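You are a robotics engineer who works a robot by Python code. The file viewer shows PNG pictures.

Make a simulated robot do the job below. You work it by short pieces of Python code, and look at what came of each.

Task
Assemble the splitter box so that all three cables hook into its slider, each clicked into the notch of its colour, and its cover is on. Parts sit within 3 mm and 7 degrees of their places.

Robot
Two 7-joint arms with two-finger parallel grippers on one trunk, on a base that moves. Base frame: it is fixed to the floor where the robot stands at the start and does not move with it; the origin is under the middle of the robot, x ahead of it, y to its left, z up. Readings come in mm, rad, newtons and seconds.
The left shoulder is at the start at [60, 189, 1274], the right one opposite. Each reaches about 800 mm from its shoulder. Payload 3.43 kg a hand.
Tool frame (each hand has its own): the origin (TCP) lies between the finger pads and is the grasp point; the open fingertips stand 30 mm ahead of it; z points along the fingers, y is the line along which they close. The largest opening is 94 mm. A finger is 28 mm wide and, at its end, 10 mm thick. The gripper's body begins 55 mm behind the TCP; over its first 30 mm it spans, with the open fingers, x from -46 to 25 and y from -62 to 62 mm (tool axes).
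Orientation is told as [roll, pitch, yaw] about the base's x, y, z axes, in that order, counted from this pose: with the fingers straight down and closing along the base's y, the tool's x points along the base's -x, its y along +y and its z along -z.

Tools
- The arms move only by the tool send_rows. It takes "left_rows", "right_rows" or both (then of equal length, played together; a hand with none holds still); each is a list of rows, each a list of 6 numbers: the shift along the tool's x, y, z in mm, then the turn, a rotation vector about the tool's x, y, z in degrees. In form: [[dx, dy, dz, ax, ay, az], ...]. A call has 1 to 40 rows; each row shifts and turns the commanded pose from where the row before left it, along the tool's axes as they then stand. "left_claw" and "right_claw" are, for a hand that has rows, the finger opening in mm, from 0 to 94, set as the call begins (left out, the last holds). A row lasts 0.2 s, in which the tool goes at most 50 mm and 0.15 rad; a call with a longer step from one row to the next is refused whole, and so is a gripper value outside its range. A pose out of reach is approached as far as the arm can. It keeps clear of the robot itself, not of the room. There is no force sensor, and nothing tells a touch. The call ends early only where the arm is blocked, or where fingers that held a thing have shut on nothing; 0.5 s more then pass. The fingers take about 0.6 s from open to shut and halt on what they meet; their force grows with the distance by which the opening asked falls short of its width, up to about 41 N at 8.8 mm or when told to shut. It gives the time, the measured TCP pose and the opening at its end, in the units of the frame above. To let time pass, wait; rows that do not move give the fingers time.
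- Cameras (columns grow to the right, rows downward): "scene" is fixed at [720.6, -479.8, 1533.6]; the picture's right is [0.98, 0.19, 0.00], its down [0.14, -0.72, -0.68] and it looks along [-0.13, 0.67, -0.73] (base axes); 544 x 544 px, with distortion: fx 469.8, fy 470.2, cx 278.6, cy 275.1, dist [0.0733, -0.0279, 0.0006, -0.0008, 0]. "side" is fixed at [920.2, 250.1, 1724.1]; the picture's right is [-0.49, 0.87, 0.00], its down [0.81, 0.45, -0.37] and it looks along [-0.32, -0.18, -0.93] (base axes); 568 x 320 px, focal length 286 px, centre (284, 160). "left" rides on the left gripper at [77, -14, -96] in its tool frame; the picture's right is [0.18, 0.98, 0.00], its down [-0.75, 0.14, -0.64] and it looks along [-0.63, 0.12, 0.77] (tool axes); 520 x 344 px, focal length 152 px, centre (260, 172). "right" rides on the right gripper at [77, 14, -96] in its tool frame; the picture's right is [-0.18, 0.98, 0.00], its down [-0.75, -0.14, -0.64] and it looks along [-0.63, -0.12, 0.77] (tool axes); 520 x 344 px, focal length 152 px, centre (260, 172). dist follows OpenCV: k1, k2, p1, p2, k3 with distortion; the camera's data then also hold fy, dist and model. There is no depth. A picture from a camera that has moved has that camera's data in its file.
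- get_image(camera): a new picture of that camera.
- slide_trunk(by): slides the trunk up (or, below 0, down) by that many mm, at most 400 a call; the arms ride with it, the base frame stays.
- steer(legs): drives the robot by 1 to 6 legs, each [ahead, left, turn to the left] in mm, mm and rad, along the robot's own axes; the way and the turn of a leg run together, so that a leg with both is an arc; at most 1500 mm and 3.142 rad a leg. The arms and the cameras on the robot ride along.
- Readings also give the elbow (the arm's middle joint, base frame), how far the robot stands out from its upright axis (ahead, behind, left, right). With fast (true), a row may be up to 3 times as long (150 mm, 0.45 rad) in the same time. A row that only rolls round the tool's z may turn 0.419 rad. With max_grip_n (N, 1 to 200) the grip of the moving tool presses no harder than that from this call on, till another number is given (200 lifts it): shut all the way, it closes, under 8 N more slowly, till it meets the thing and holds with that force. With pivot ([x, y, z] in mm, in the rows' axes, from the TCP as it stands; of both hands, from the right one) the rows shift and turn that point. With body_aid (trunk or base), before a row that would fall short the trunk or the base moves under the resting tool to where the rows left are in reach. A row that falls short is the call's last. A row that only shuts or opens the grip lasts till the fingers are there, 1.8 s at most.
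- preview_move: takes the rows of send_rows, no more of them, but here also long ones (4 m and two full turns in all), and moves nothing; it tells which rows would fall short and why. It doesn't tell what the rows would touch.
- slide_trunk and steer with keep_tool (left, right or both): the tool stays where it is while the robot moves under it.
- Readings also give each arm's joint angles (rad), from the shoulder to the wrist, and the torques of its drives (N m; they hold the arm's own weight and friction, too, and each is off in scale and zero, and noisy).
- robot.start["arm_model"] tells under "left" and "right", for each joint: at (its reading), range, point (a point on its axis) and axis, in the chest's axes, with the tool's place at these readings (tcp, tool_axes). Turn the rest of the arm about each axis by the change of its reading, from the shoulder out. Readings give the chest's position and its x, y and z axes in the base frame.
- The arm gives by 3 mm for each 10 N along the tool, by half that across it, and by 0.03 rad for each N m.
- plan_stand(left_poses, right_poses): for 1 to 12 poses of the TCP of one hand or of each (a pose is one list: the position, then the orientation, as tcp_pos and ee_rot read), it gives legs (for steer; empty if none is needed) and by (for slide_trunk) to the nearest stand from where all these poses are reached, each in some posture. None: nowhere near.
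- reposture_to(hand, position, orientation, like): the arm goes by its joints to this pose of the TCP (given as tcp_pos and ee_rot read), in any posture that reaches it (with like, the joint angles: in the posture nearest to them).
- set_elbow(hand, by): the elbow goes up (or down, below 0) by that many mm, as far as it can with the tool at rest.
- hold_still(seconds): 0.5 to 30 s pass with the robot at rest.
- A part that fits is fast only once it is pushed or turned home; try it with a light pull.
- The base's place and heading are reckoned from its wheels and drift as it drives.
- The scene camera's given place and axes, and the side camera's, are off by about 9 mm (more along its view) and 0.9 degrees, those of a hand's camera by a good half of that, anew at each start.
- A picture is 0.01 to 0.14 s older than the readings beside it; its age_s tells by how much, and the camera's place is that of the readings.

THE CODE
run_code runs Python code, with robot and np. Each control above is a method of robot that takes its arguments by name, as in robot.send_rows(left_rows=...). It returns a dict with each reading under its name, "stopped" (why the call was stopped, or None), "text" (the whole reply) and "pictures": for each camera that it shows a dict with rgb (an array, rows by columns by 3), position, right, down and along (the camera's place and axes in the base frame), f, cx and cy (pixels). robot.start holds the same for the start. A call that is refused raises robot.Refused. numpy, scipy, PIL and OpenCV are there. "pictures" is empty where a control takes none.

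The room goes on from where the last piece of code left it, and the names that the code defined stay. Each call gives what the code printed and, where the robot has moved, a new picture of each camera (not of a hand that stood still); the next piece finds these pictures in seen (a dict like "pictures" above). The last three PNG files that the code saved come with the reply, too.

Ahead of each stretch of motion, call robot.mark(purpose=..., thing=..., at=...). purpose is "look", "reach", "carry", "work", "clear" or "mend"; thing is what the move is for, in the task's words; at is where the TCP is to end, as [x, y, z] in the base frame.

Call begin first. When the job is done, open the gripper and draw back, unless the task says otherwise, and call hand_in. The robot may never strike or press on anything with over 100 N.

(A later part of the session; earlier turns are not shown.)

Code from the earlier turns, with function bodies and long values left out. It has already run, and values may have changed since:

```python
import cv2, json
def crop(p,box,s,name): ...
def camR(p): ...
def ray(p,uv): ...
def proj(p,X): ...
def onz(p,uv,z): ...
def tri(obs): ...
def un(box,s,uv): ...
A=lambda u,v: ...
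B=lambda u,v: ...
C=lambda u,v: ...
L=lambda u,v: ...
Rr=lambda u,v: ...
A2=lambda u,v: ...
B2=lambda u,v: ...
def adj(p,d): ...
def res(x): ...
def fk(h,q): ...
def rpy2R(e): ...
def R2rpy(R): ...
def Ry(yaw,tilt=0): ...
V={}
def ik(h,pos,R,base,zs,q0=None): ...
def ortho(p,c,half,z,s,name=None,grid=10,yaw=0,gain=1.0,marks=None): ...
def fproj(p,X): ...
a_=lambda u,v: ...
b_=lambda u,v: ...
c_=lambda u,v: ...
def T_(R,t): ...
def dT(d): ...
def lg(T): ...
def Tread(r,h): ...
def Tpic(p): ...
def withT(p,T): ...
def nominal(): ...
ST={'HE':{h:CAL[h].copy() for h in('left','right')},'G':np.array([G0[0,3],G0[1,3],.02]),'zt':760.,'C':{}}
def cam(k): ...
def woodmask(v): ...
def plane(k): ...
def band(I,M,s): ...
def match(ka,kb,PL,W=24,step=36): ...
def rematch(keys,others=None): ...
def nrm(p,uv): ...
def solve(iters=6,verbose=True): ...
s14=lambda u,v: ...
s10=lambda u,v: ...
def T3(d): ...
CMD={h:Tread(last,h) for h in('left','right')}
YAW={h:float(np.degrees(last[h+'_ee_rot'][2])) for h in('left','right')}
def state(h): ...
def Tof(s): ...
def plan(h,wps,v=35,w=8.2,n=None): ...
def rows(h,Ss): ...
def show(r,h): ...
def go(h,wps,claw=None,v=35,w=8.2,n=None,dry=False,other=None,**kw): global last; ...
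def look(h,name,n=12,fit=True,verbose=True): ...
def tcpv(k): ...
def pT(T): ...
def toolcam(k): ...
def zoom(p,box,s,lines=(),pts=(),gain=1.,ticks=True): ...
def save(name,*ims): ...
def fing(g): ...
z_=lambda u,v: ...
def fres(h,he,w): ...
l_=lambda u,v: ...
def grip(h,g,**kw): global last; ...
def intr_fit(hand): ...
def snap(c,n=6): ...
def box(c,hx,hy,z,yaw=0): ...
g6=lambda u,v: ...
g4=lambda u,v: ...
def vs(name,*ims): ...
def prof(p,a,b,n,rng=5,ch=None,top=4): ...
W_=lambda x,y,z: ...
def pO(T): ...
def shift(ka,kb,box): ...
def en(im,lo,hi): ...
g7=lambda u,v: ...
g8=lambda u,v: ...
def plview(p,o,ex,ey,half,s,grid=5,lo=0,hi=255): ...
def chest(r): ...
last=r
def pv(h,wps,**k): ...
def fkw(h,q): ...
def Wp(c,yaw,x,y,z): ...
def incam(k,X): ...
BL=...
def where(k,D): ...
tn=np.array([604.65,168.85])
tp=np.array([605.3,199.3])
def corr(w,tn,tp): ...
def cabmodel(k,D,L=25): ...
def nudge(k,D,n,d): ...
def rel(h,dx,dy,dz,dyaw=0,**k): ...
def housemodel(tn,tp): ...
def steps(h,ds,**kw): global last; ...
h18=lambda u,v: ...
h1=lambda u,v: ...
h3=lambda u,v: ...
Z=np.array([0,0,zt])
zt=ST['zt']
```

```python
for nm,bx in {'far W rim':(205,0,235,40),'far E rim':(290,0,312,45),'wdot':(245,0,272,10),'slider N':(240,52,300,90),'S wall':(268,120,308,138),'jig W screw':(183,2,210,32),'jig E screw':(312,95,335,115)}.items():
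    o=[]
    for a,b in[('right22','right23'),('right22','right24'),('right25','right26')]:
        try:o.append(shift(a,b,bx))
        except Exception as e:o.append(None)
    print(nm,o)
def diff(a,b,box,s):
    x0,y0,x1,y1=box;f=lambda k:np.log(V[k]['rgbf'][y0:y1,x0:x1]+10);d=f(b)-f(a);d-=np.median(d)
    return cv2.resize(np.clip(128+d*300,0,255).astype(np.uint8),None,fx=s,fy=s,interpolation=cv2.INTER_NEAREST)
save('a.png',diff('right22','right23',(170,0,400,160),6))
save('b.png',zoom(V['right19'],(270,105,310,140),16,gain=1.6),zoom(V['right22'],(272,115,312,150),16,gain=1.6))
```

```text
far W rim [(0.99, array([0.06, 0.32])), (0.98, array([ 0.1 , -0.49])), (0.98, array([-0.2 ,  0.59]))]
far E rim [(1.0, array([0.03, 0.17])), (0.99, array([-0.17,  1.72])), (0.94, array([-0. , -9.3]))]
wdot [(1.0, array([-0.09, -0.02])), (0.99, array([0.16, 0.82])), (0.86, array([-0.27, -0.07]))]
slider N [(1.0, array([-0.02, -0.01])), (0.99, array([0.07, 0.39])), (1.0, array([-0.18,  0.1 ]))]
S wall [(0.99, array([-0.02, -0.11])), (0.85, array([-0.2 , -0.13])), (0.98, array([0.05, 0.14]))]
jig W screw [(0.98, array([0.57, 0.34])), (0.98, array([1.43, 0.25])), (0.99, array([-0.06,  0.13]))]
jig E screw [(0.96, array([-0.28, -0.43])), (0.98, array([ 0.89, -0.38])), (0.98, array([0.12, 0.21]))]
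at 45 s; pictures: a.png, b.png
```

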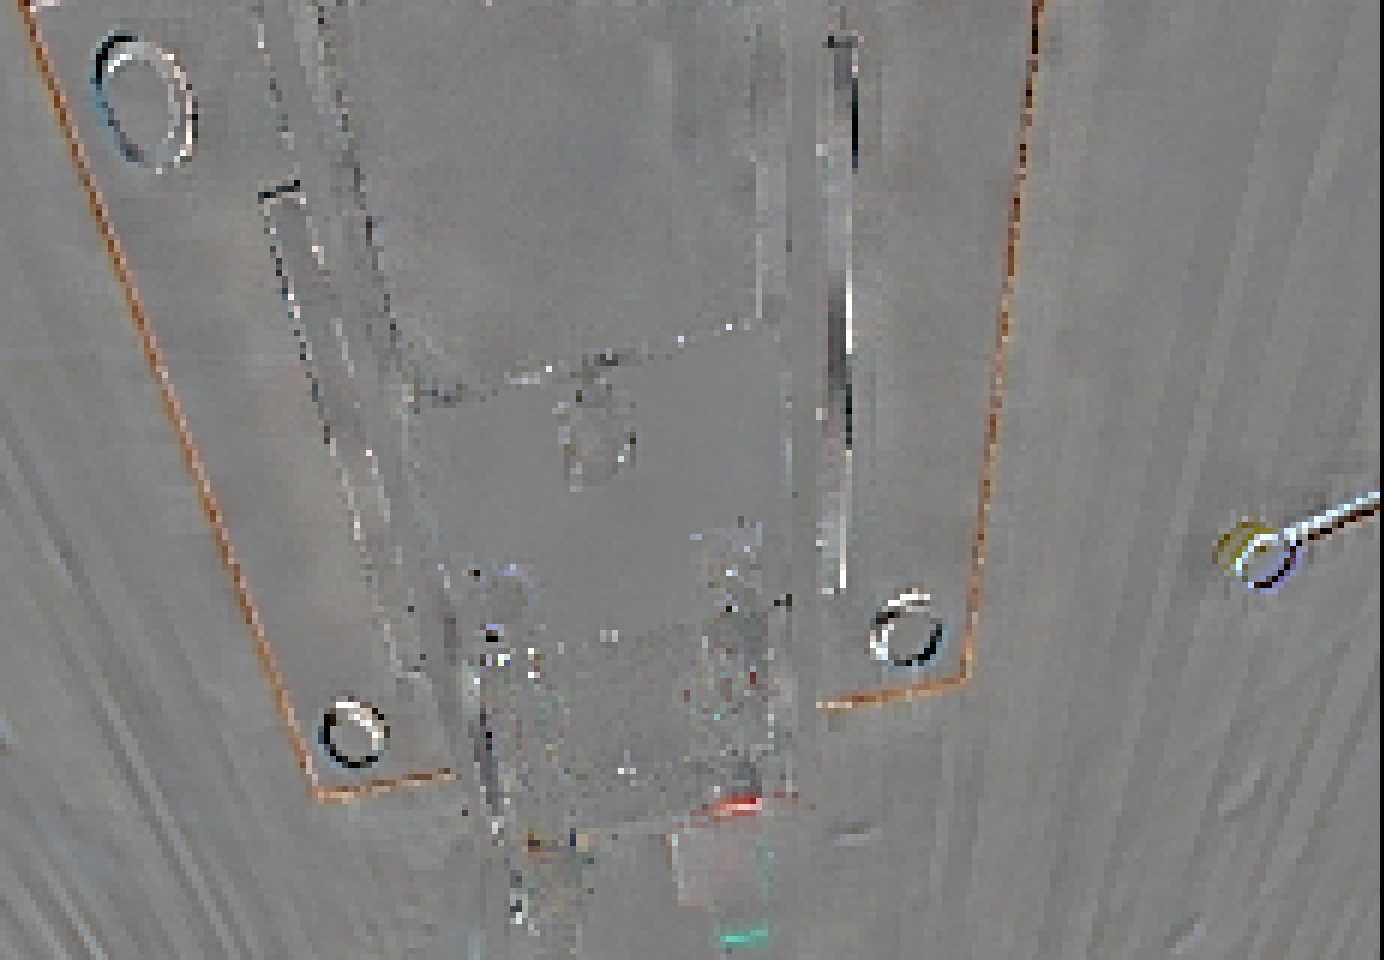

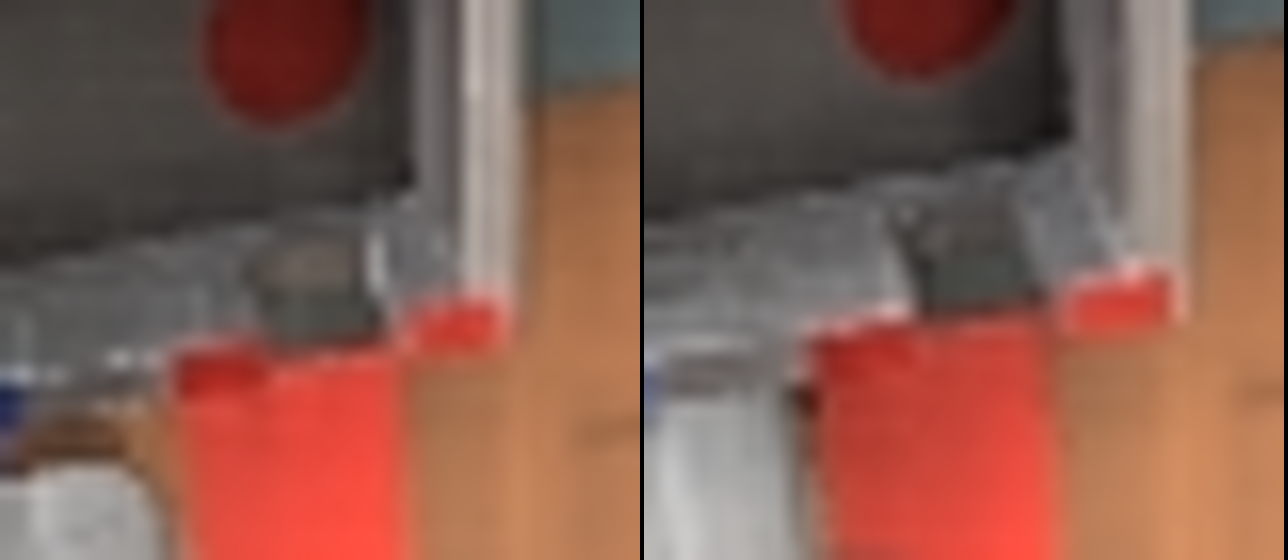

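```python
robot.mark(purpose='clear',thing='blue cable',at=[605,153,840])
steps('right',[(0,0,4),(0,0,7.8)])
grip('right',26)
look('right','right27',verbose=False);zt=ST['zt']
print(shift('right24','right27',(248,92,262,108)),shift('right24','right27',(268,60,302,130)),shift('right24','right27',(255,140,275,170)))
save('a.png',ortho(cam('right27'),(617.3,185),(27,48),zt+20,11,grid=5,gain=1.3))
CMD['left']=Tread(last,'left');YAW['left']=-16.8
wr=[(605.3,153,835,269),(625,95,845,185),(642,50,848,108),(845,-12,880,93)]
wl=[(800,290,920,5,0,-1),(761.6,199.3,833,15.9,0,-1.9)]
go('right',wr,other=(wl,None),dry=True)
```

```text
right tcp [604.6 151.8 801.3] rpy [ -0.06  -0.23 -90.76] gap 9.5 | cmd [605.35 153.4  799.9  269.1    0.     0.  ] | q [-0.59  0.43  0.94  1.77 -1.42  0.   -2.98] tq [ 0.53 -9.24 -7.44 -0.12  0.21  0.22  0.26] chest z 1136.3 stopped: None
right tcp [603.9 153.1 802.4] rpy [ -0.11  -0.23 -90.76] gap 25.8 | cmd [605.35 153.4  799.9  269.1    0.     0.  ] | q [-0.59  0.44  0.93  1.77 -1.42  0.   -2.98] tq [ 0.34 -9.05 -7.39  0.29  0.06 -0.12  0.21] chest z 1136.6 stopped: None
right27 matches 630 dev [-1.61  0.15  0.46 -0.67 -0.4   0.43 -1.02  0.96  0.66  0.65  0.64  0.01]
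(0.9, array([-0.17,  0.42])) (0.99, array([-0.33,  0.16])) (0.97, array([-0.09,  0.33]))
28 every row is in reach
at 47 s; pictures: scene, right, side, a.png
```

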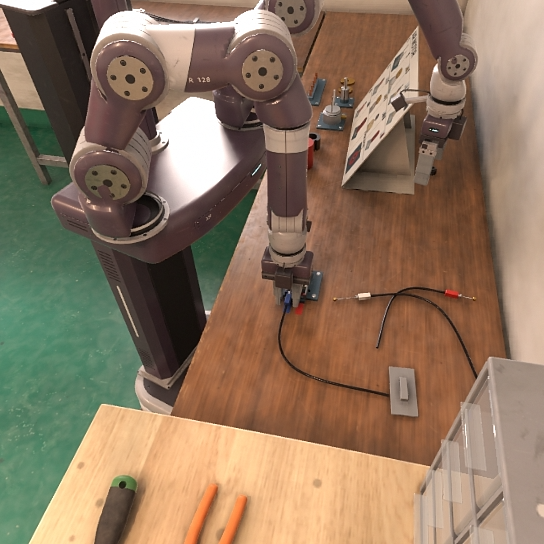

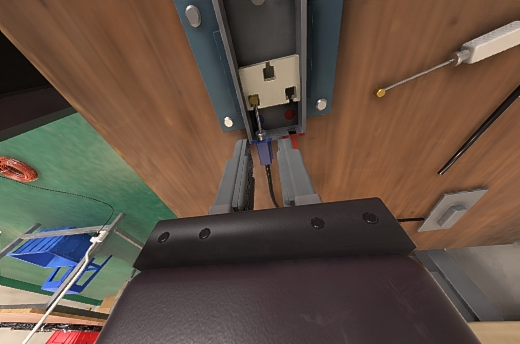

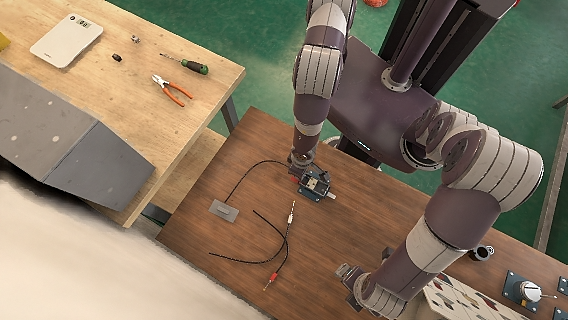

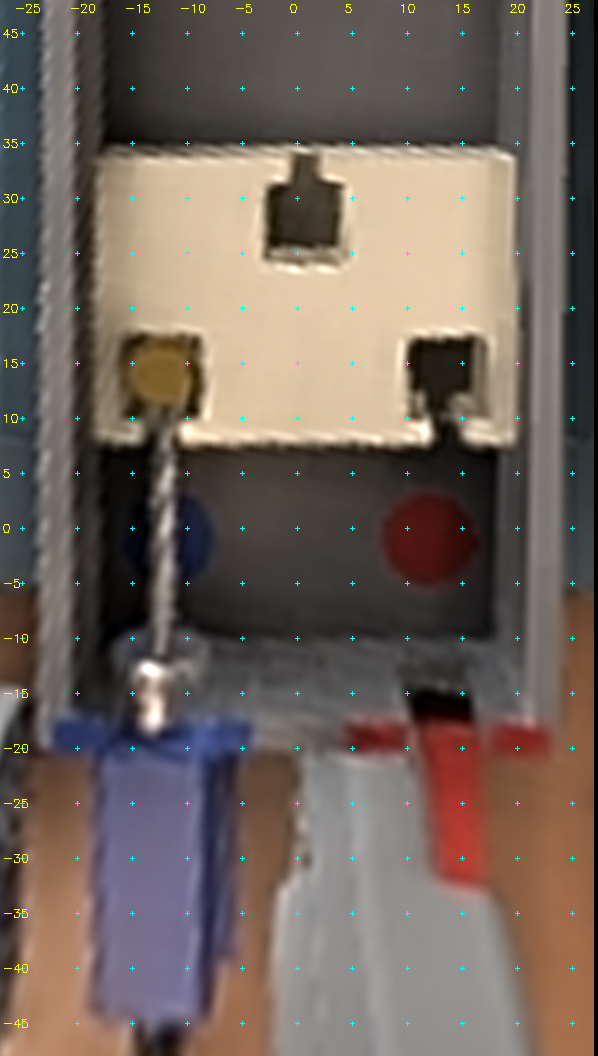

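```python
robot.mark(purpose='reach',thing='white cable',at=[763,200,791])
r=go('right',wr,other=(wl,31))
if 'reach' in r['text']: print(r['text'])
KEEP=['scene0','side0','left1','left2','right1','right2','right3','right6','right13','right18','right22']
def look(h,name,n=12,verbose=False):
    v=snap(h,n);v['r']={k:x for k,x in last.items() if k!='pictures'};V[name]=v;ST['C'][name]=Tpic(v)@dT(ST['HE'][h]);v['cmd']=CMD[h].copy()
    oth=list(dict.fromkeys(KEEP+[k for k in V if V[k]['cam']==h][-4:]))
    for i in range(2): rematch([name],oth);solve(3,verbose and i==1)
    print(name,'matches',sum(a for k,(a,b) in ST['stat'].items() if name in k),'dev',ST['dev'][name],'tcp',pT(tcpv(name)),'zt %.2f'%ST['zt'])
look('left','left3',verbose=True);look('right','right28');zt=ST['zt'];KEEP+=['left3','right28']
vs('b.png',*[ortho(cam(k),(740,191),(48,11),zt+5.5,14,yaw=16,grid=5) for k in['left3','right18','right3']])
```

```text
right tcp [844.2 -16.4 880. ] rpy [ 0.11  0.   93.22] gap 25.8 | cmd [845. -12. 880.  93.   0.   0.] | q [-0.11  1.18 -0.22  1.47  0.    0.71 -1.81] tq [  0.31 -15.17 -10.29  -2.89   0.06  -0.07   0.17] chest z 1148.4 stopped: None
left tcp [762.1 198.8 834.9] rpy [ 0.23 -2.01 15.81] gap 30.9 | cmd [761.6 199.3 833.   15.9  -0.   -1.9] | q [-0.39  0.93  0.1   1.88 -0.15  0.22  1.11] tq [  0.06 -13.24  -6.6   -1.68  -0.12   0.1    0.22] chest z 1148.4 stopped: None
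HE L [-1.31 -2.08 -1.54  0.38  0.4  -0.27] sd [0.22 0.25 0.34 0.05 0.05 0.05]
HE R [-3.77 -1.16  2.81 -0.33 -0.03 -0.35] sd [0.11 0.19 0.25 0.02 0.03 0.04]
G [ 6.49 -3.65  0.94] zt 759.00 +- 0.31
left3 matches 478 dev [ 0.54 -0.13 -1.7  -0.13  0.17 -0.32  2.88  0.04  0.37 -0.19 -0.6   0.01] tcp [760.44 198.35 834.62   0.25  -2.07  15.81] zt 759.00
right28 matches 356 dev [-1.29 -0.93  1.72  0.18 -0.23  0.53 -0.23  0.94 -0.89  0.17 -0.1   0.26] tcp [843.63 -16.3  880.54   0.1   -0.01  93.19] zt 759.01
at 53 s; pictures: scene, right, left, side, b.png
```

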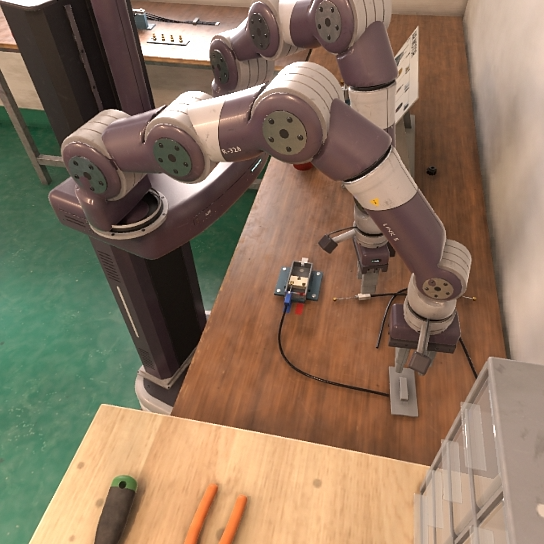

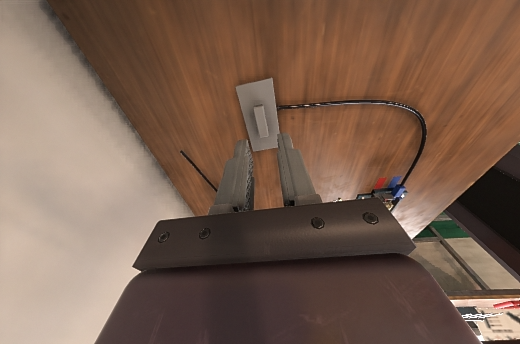

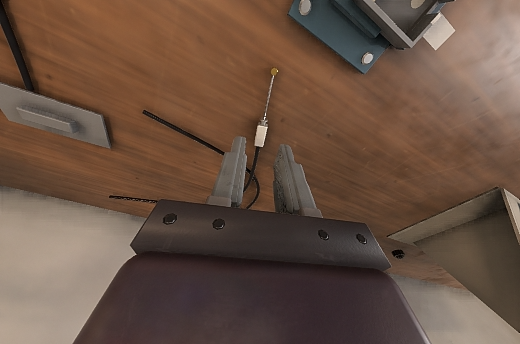

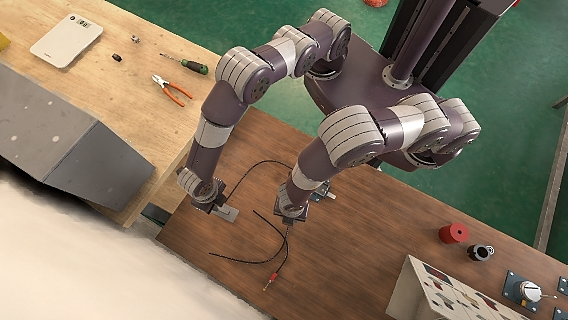

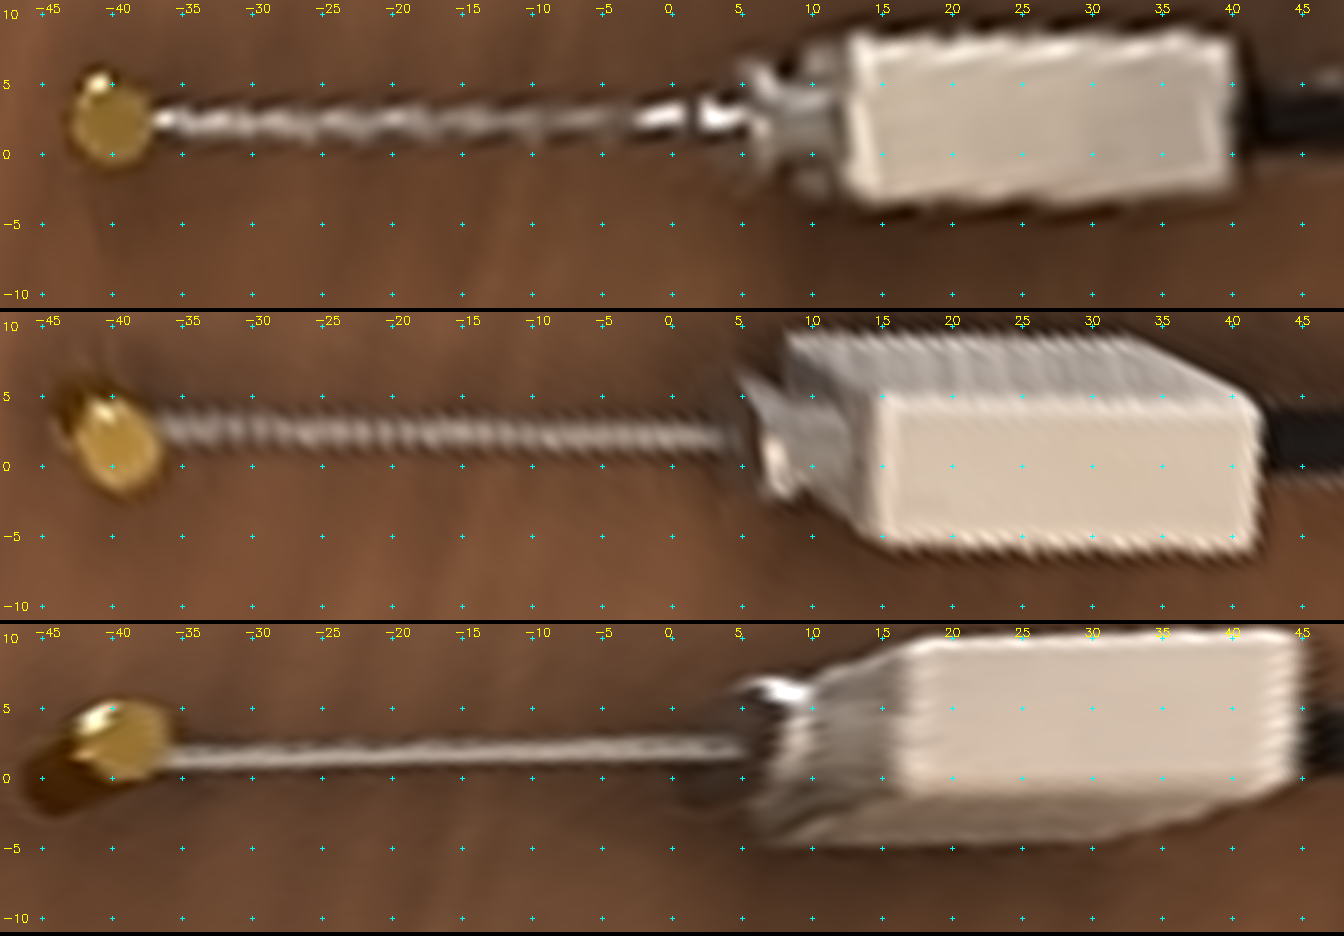

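```python
go('left',[(763.9,200.7,790.6,16.1,-0.2,-2.0)],v=22)
look('left','left4');zt=ST['zt']
save('a.png',zoom(toolcam('left4'),(215,60,315,195),8,fing(30.9)))
vs('b.png',*[ortho(cam(k),(740,191),(48,11),zt+5.5,14,yaw=16,grid=5) for k in['left3','left4']])
```

```text
left tcp [763.8 201.1 792.8] rpy [ 0.34 -2.01 15.81] gap 30.9 | cmd [763.9 200.7 790.6  16.1  -0.2  -2. ] | q [-0.39  1.03  0.13  1.79 -0.2   0.16  1.16] tq [ -0.2  -13.87  -6.46  -1.39  -0.21   0.03   0.3 ] chest z 1148.4 stopped: None
left4 matches 448 dev [ 0.24  0.6   1.06 -0.23  0.17 -1.11  1.56 -0.94 -0.21  0.08  0.09  0.15] tcp [763.05 200.3  792.89   0.33  -2.    15.8 ] zt 759.03
at 54 s; pictures: scene, left, side, a.png, b.png
```

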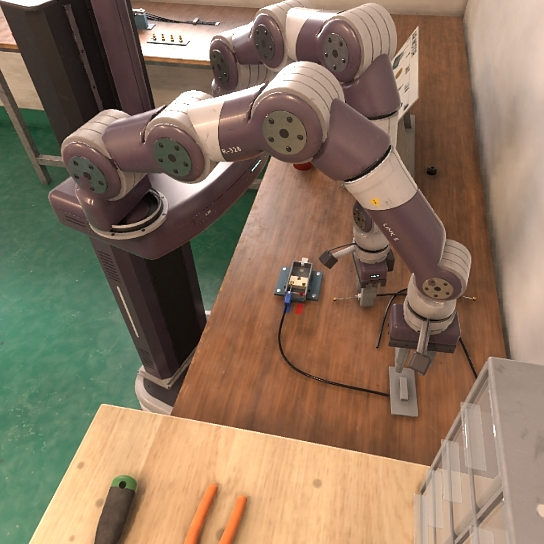

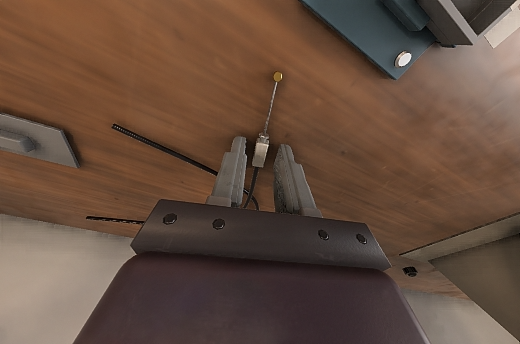

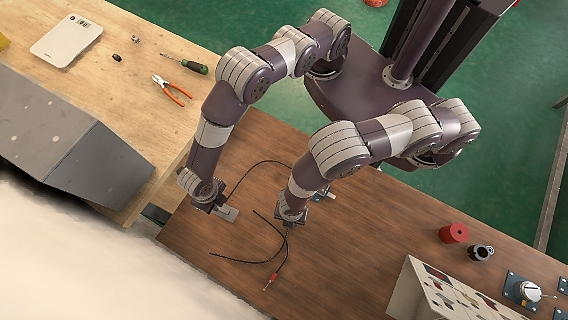

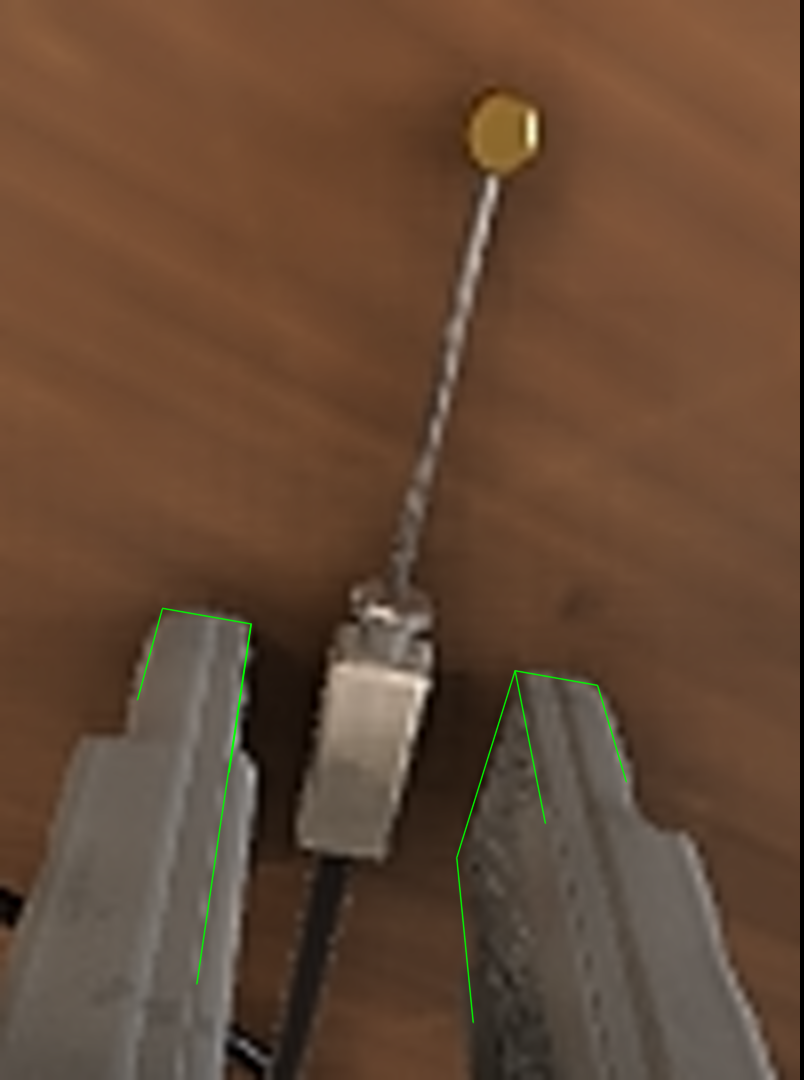

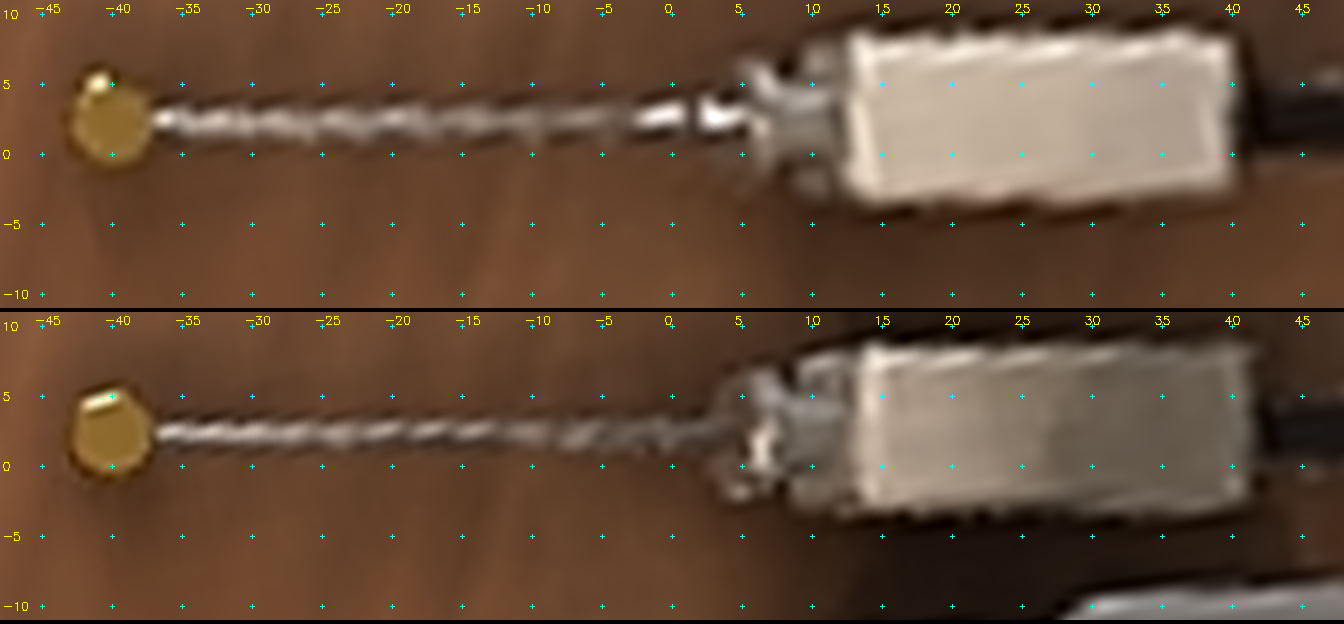

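```python
grip('left',0)
look('left','left5');zt=ST['zt']
vs('b.png',*[ortho(cam(k),(740,191),(48,11),zt+5.5,14,yaw=16,grid=5) for k in['left4','left5']])
w1=[(763,201,820,16.1,0,-2),(745,210,930,22,0,-2)]
w2=[(680,255,940,58,0,-1),(625,279,900,87),(618.8,279,835,89.8)]
r=go('left',w1+w2,dry=True)
if 'every row' in r['text']:
    robot.mark(purpose='carry',thing='white cable',at=[618,278.5,802])
    go('left',w1)
    rr=snap('right',6);sd_=snap('side',3)
    save('a.png',zoom(sd_,(190,200,310,300),6),zoom(rr,(130,100,250,200),6))
```

```text
left tcp [763.5 201.3 793.3] rpy [ 0.34 -1.95 15.76] gap 9.8 | cmd [763.9 200.7 790.6  16.1  -0.2  -2. ] | q [-0.39  1.03  0.13  1.8  -0.2   0.16  1.16] tq [  0.24 -13.51  -6.61  -1.48  -0.13   0.04   0.24] chest z 1148.4 stopped: None
left5 matches 527 dev [ 0.31  0.74  0.99 -0.31  0.09 -1.04  1.58 -1.02 -0.17 -0.07 -0.31 -0.18] tcp [762.75 200.45 793.36   0.35  -1.98  15.78] zt 759.05
15 every row is in reach
left tcp [744.1 208.8 935.1] rpy [ 0.   -1.89 22.  ] gap 9.8 | cmd [745. 210. 930.  22.  -0.  -2.] | q [-0.4   0.65  0.08  2.04 -0.09  0.36  1.16] tq [  0.13 -11.38  -6.47  -2.75  -0.08   0.11   0.2 ] chest z 1157.5 stopped: None
at 57 s; pictures: scene, left, side, b.png, a.png
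```

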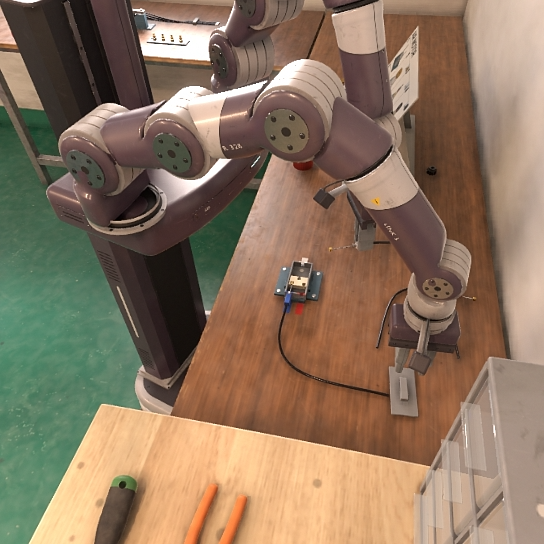

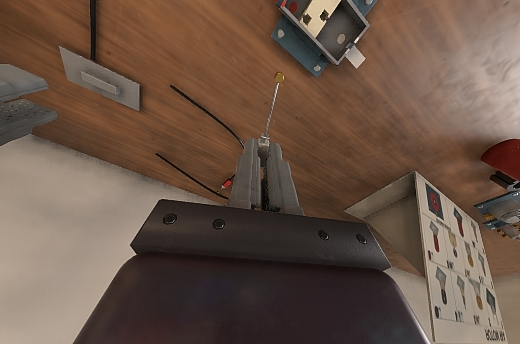

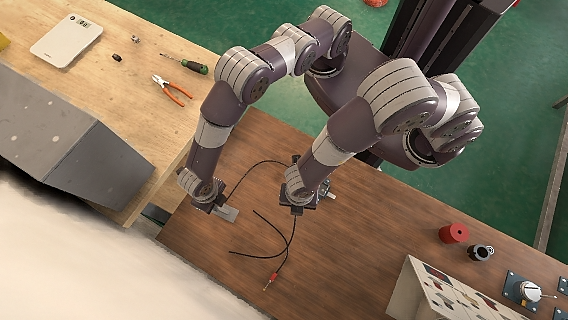

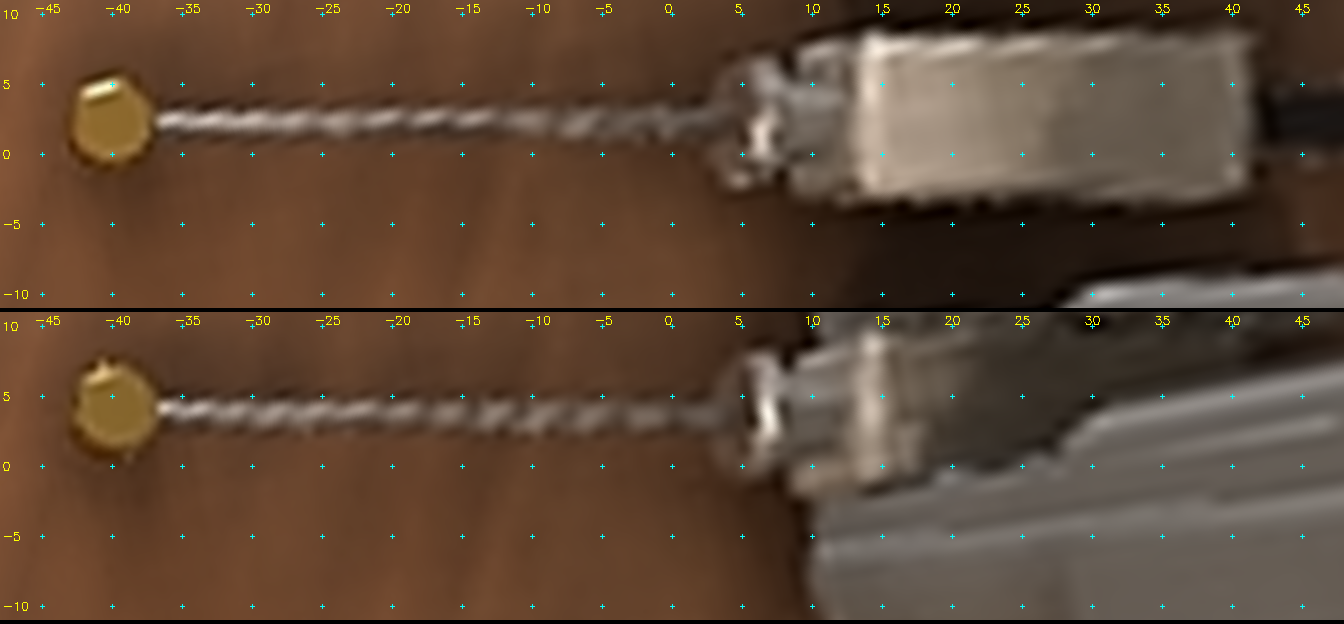

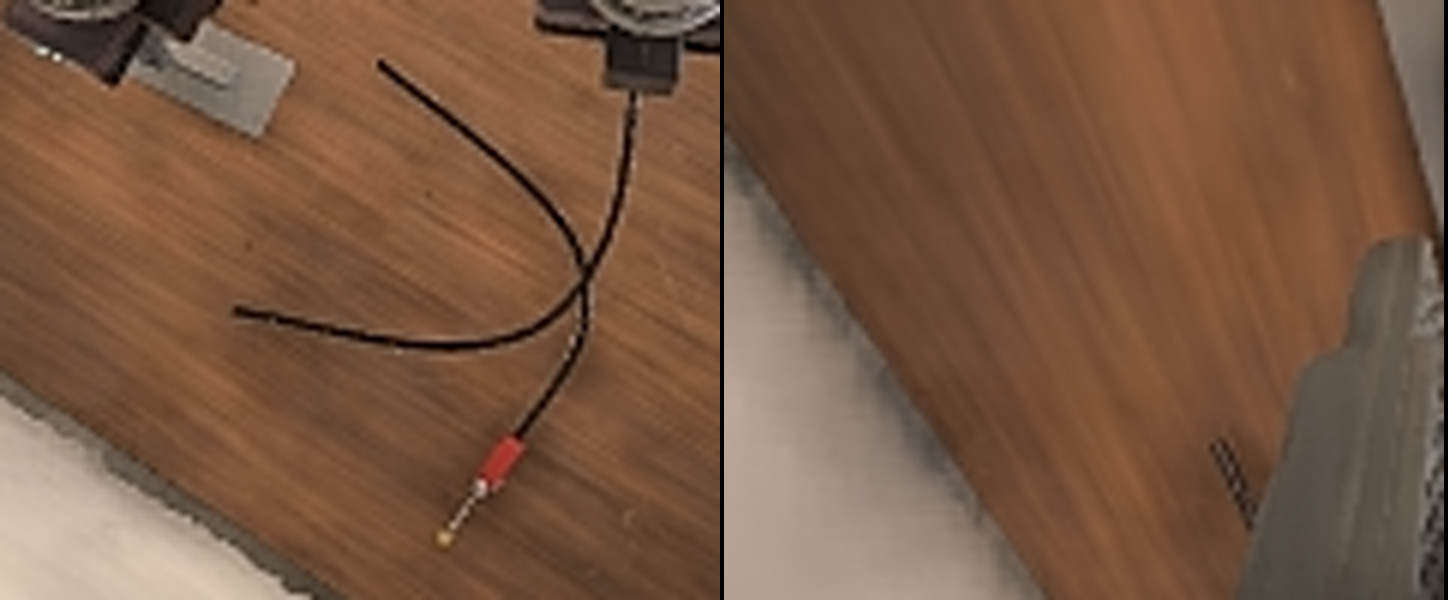

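```python
look('left','left6')
pr_=withT(rr,Tpic(rr)@dT(ST['HE']['right']))
print(tri([(cam('side0'),un((190,200),6,(233,311))),(pr_,un((130,100),6,(1218-724,440))),(cam('left6'),(156,153.5))]))
w2=[(680,255,940,58,0,-1),(625,279,900,87),(618.8,279,835,89.8)]
print(plan('left',w2))
save('a.png',zoom(toolcam('left5'),(245,60,300,160),10),zoom(toolcam('left6'),(245,60,300,160),10))
```

```text
left6 matches 768 dev [ 0.91  0.09  0.41 -0.4   0.1  -0.46  1.6  -0.48  0.53 -0.54  0.05  0.62] tcp [743.33 208.18 934.75   0.06  -1.88  21.93] zt 759.09
(array([948.55,  78.59, 761.6 ]), [0.6597722514385543, 0.5578205452262812, 0.1344931262852203])
[[737.89 215.89 933.    26.04  -0.    -1.9 ]
 [723.54 227.08 937.08  34.11  -0.    -1.69]
 [709.   237.43 939.15  42.17  -0.    -1.47]
 [694.29 246.86 939.9   50.24  -0.    -1.24]
 [679.42 255.31 939.99  58.31   0.    -0.99]
 [664.4  262.93 936.62  66.38   0.    -0.71]
 [649.25 270.05 928.77  74.45   0.    -0.41]
 [633.89 276.5  915.52  82.52   0.    -0.12]
 [622.32 279.   886.52  88.22   0.     0.  ]
 [619.19 279.   852.22  89.63   0.     0.  ]
 [618.8  279.   835.    89.8    0.     0.  ]]
at 57 s; pictures: a.png
```

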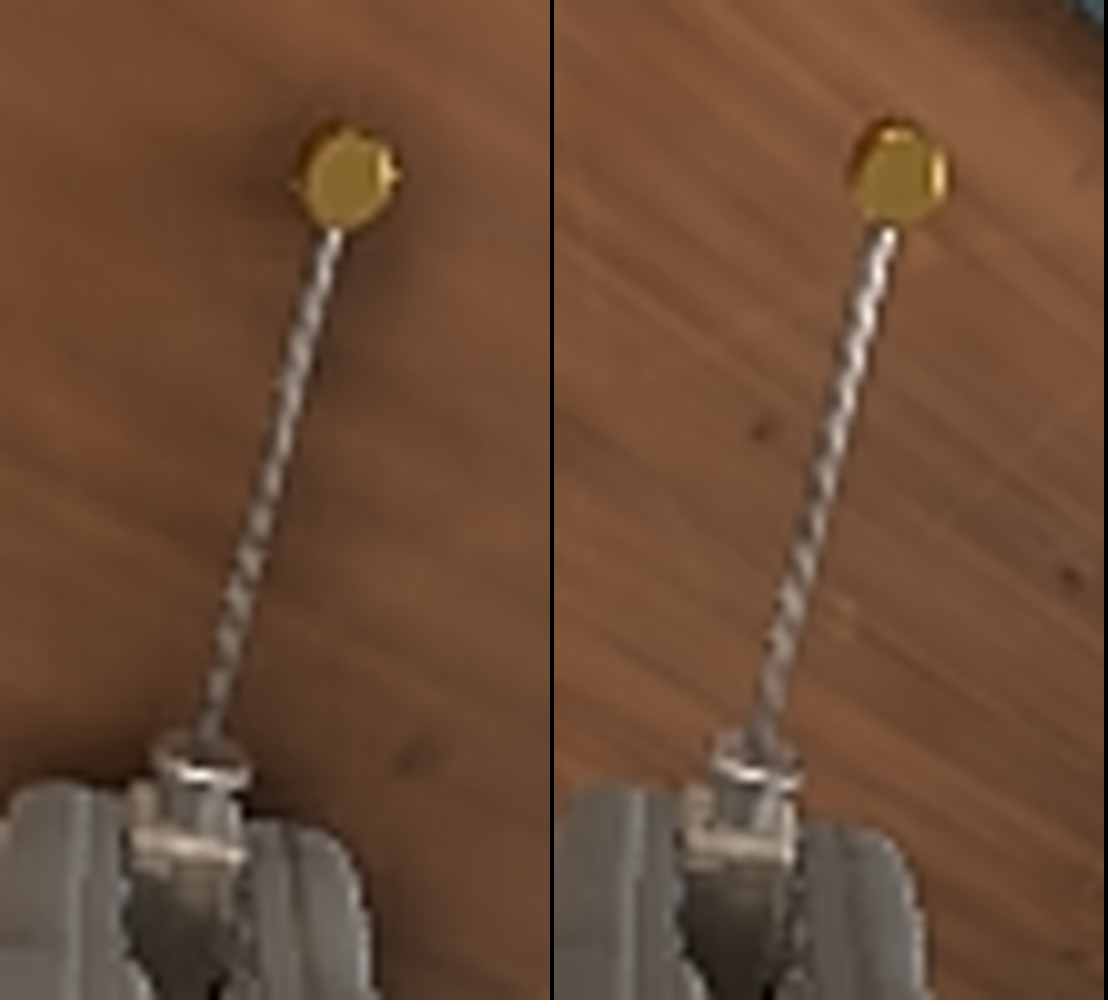

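```python
w1=[(725,225,1015,32,0,-1.5)]
w2=[(675,258,1015,66,0,-.5),(630,277,940,86),(618.8,279,835,89.8)]
r=go('left',w1+w2,dry=True)
if 'every row' in r['text']:
    r=go('left',w1)
    if 'reach' in r['text']: print(r['text'])
    look('left','left7');sd_=snap('side',3);sc=snap('scene',3)
    save('a.png',zoom(sd_,(190,200,310,300),5),zoom(V['left7'],(130,80,250,200),5))
```

```text
14 every row is in reach
left tcp [ 724.9  223.5 1015.6] rpy [ 0.17 -1.72 32.03] gap 9.8 | cmd [ 725.   225.  1015.    32.     0.    -1.5] | q [-0.41  0.43  0.03  2.15 -0.06  0.53  1.31] tq [ 0.2  -9.26 -6.33 -3.3  -0.07  0.15  0.23] chest z 1164.0 stopped: None
left7 matches 798 dev [ 1.43  1.16  0.28 -0.14 -0.3  -0.9   0.61 -0.53 -0.44 -0.26  0.54  0.63] tcp [ 724.75  223.03 1015.85    0.2    -1.66   31.96] zt 759.07
at 59 s; pictures: scene, left, side, a.png
```

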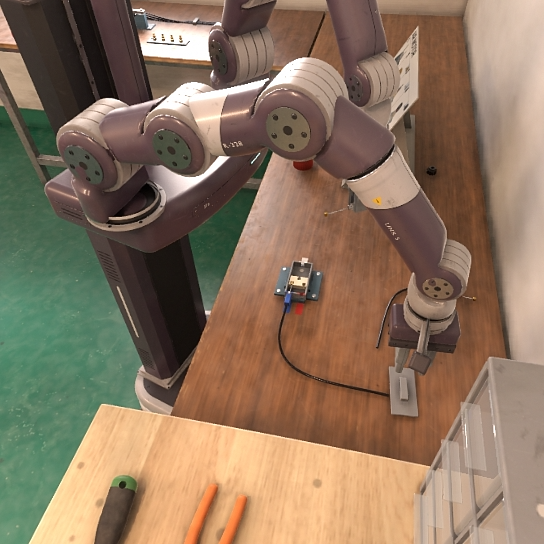

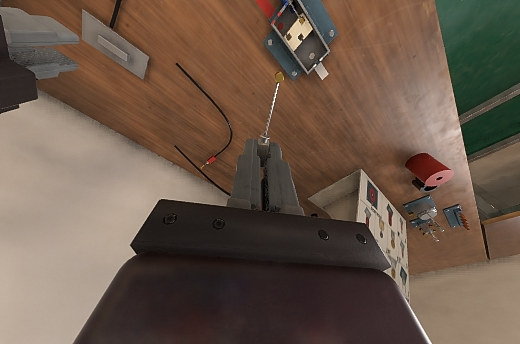

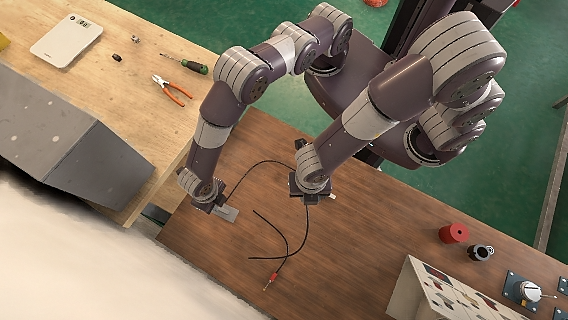

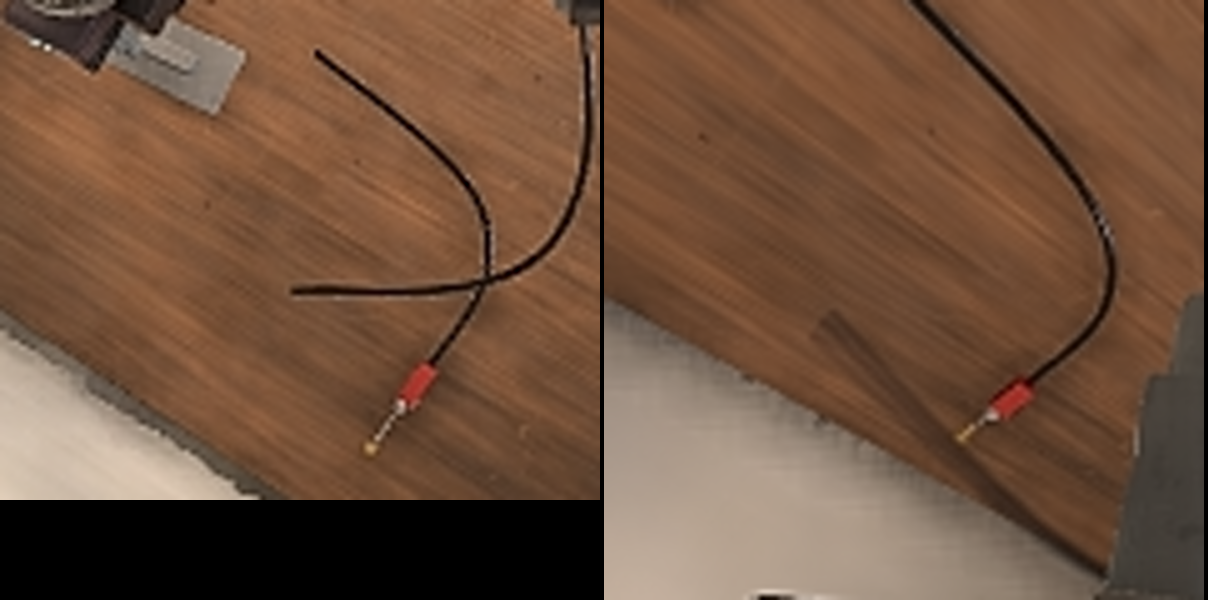

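```python
X,e=tri([(cam('side0'),(248,257.8)),(cam('left7'),(174,144))]);print(X,e)
if X[2]>790:
    r=go('left',w2)
    if 'reach' in r['text']: print(r['text'])
    look('left','left8');zt=ST['zt']
    save('a.png',ortho(cam('left8'),(617.3,222),(25,45),zt+20,11,grid=5,gain=1.3),ortho(cam('left8'),(617.3,222),(25,45),zt+24,11,grid=5,gain=1.3))
```

```text
[933.92 147.93 802.55] [0.7668260741185123, 0.7668260741185021]
left tcp [613.9 282.3 836.5] rpy [ 0.   -0.06 89.73] gap 9.7 | cmd [618.8 279.  835.   89.8   0.    0. ] | q [-0.5   0.6   0.68  2.11  0.01 -0.26  2.35] tq [-0.22 -9.01 -4.38  0.69 -0.06  0.    0.15] chest z 1171.7 stopped: None
left8 matches 430 dev [-0.34  0.16  0.94  0.   -0.25 -0.15 -0.64 -1.22 -1.82 -0.43  0.16 -0.49] tcp [614.63 282.68 837.59   0.05  -0.04  89.78] zt 759.04
at 62 s; pictures: scene, left, side, a.png
```

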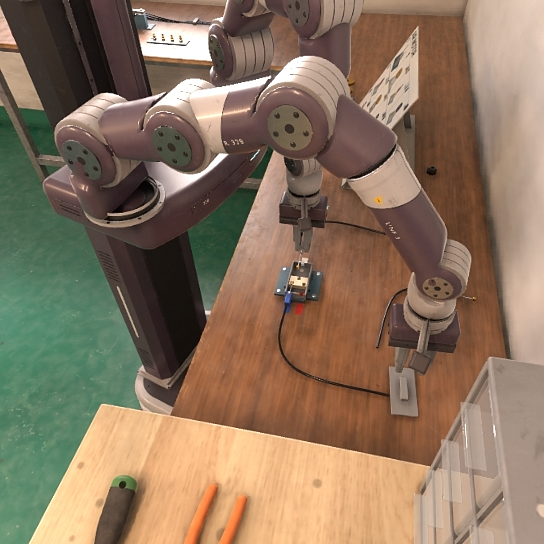

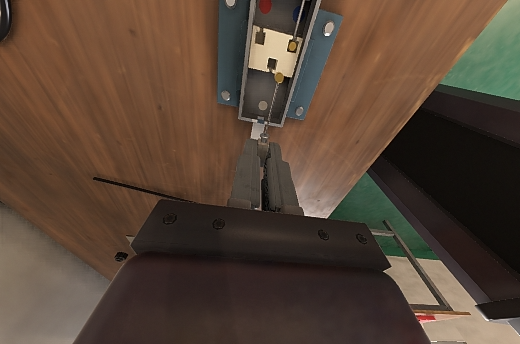

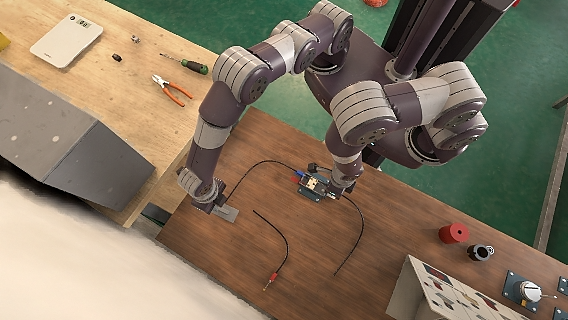

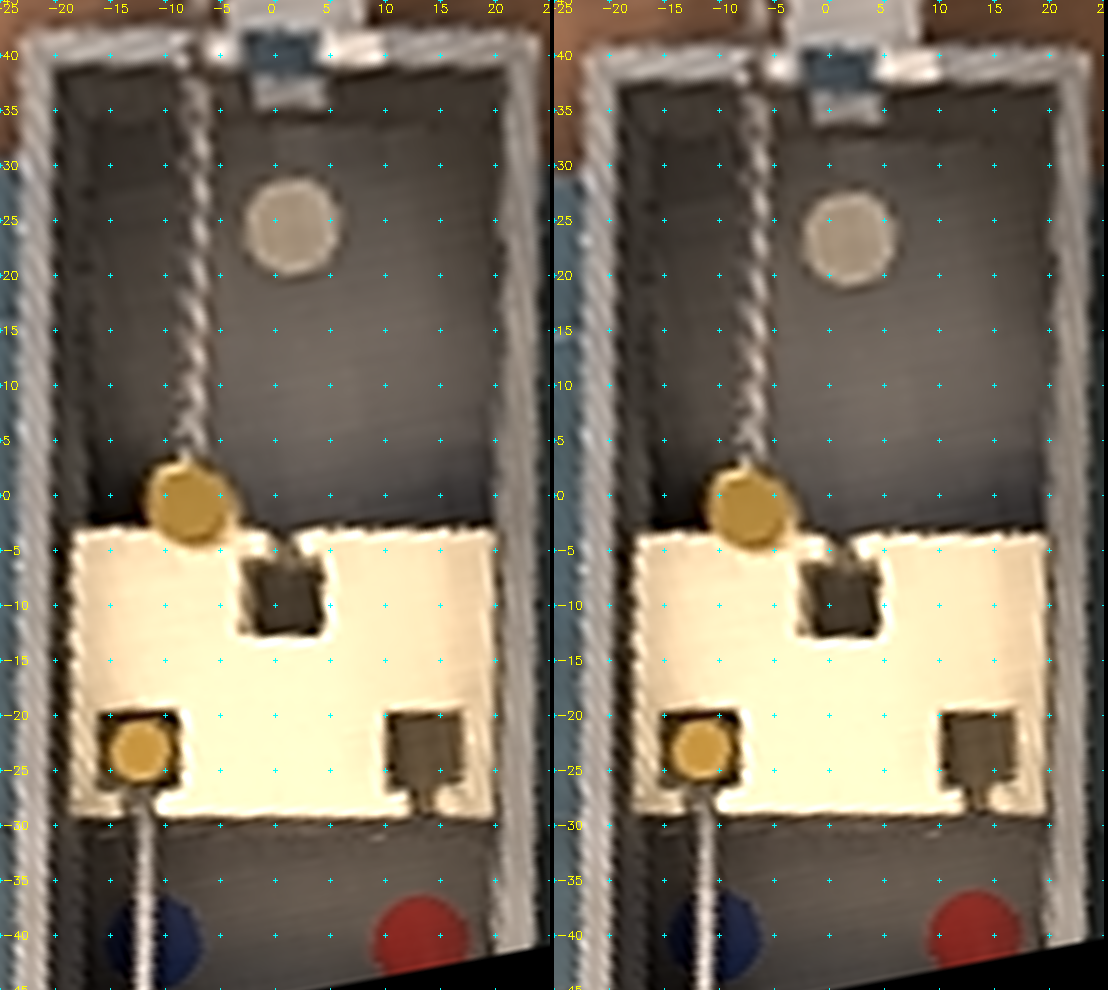

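```python
WH={'nip':incam('left5',Wp((740,191),16,-39.95,4.05,zt+3.85)),'neck':incam('left5',Wp((740,191),16,8.25,3.6,zt+5.8))}
tn=np.array([618.1,261.2]);tp=np.array([617.9,212.85])
w=where('left8',WH);corr(w,tn,tp)
def fix(w,tn,tp,ztgt,back=17):
    a=lambda d:np.degrees(np.arctan2(d[1],d[0]));u=(w['nip']-w['neck'])[:2];Ln=np.linalg.norm(u);u=u/Ln;n=np.array([-u[1],u[0]])
    en_,ep=tn-w['neck'][:2],tp-w['nip'][:2];dy=(a(tp-tn)-a(u)+180)%360-180
    d=u*((en_+ep)@u/2)+n*(en_@n-back*np.radians(dy));return np.r_[d,ztgt-w['neck'][2],dy]
d=fix(w,tn,tp,33);print(d)
rel('left',*d,n=4)
look('left','left9');zt=ST['zt'];w=where('left9',WH);corr(w,tn,tp)
def pic(k,D,box=(240,50,300,155)): save('a.png',zoom(cam(k),box,10,cabmodel(k,D)+housemodel(tn,tp)),zoom(cam(k),box,10))
pic('left9',WH)
```

```text
left8 {'nip': array([613.54, 217.25,  50.33]), 'neck': array([613.99, 265.49,  50.64])}
neck err [ 4.11 -4.29] nip err [ 4.36 -4.4 ] dyaw 0.2977339454591146
[  4.02  -4.34 -17.64   0.3 ]
left tcp [622.2 277.  820.4] rpy [ 0.   -0.06 89.73] gap 9.7 | cmd [622.82 274.66 817.36  90.1    0.     0.  ] | q [-0.49  0.67  0.69  2.04  0.01 -0.26  2.34] tq [ 0.11 -9.91 -4.19  0.99 -0.04 -0.02  0.19] chest z 1171.7 stopped: None
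left9 matches 432 dev [-0.37  0.81  1.65  0.04 -0.03 -0.41  0.82  0.74  0.39 -0.72 -0.09 -0.11] tcp [621.75 276.51 820.16   0.08  -0.07  89.74] zt 759.05
left9 {'nip': array([620.58, 211.14,  32.82]), 'neck': array([621.07, 259.38,  33.15])}
neck err [-2.97  1.82] nip err [-2.68  1.71] dyaw 0.34353871211054354
at 63 s; pictures: scene, left, side, a.png
```

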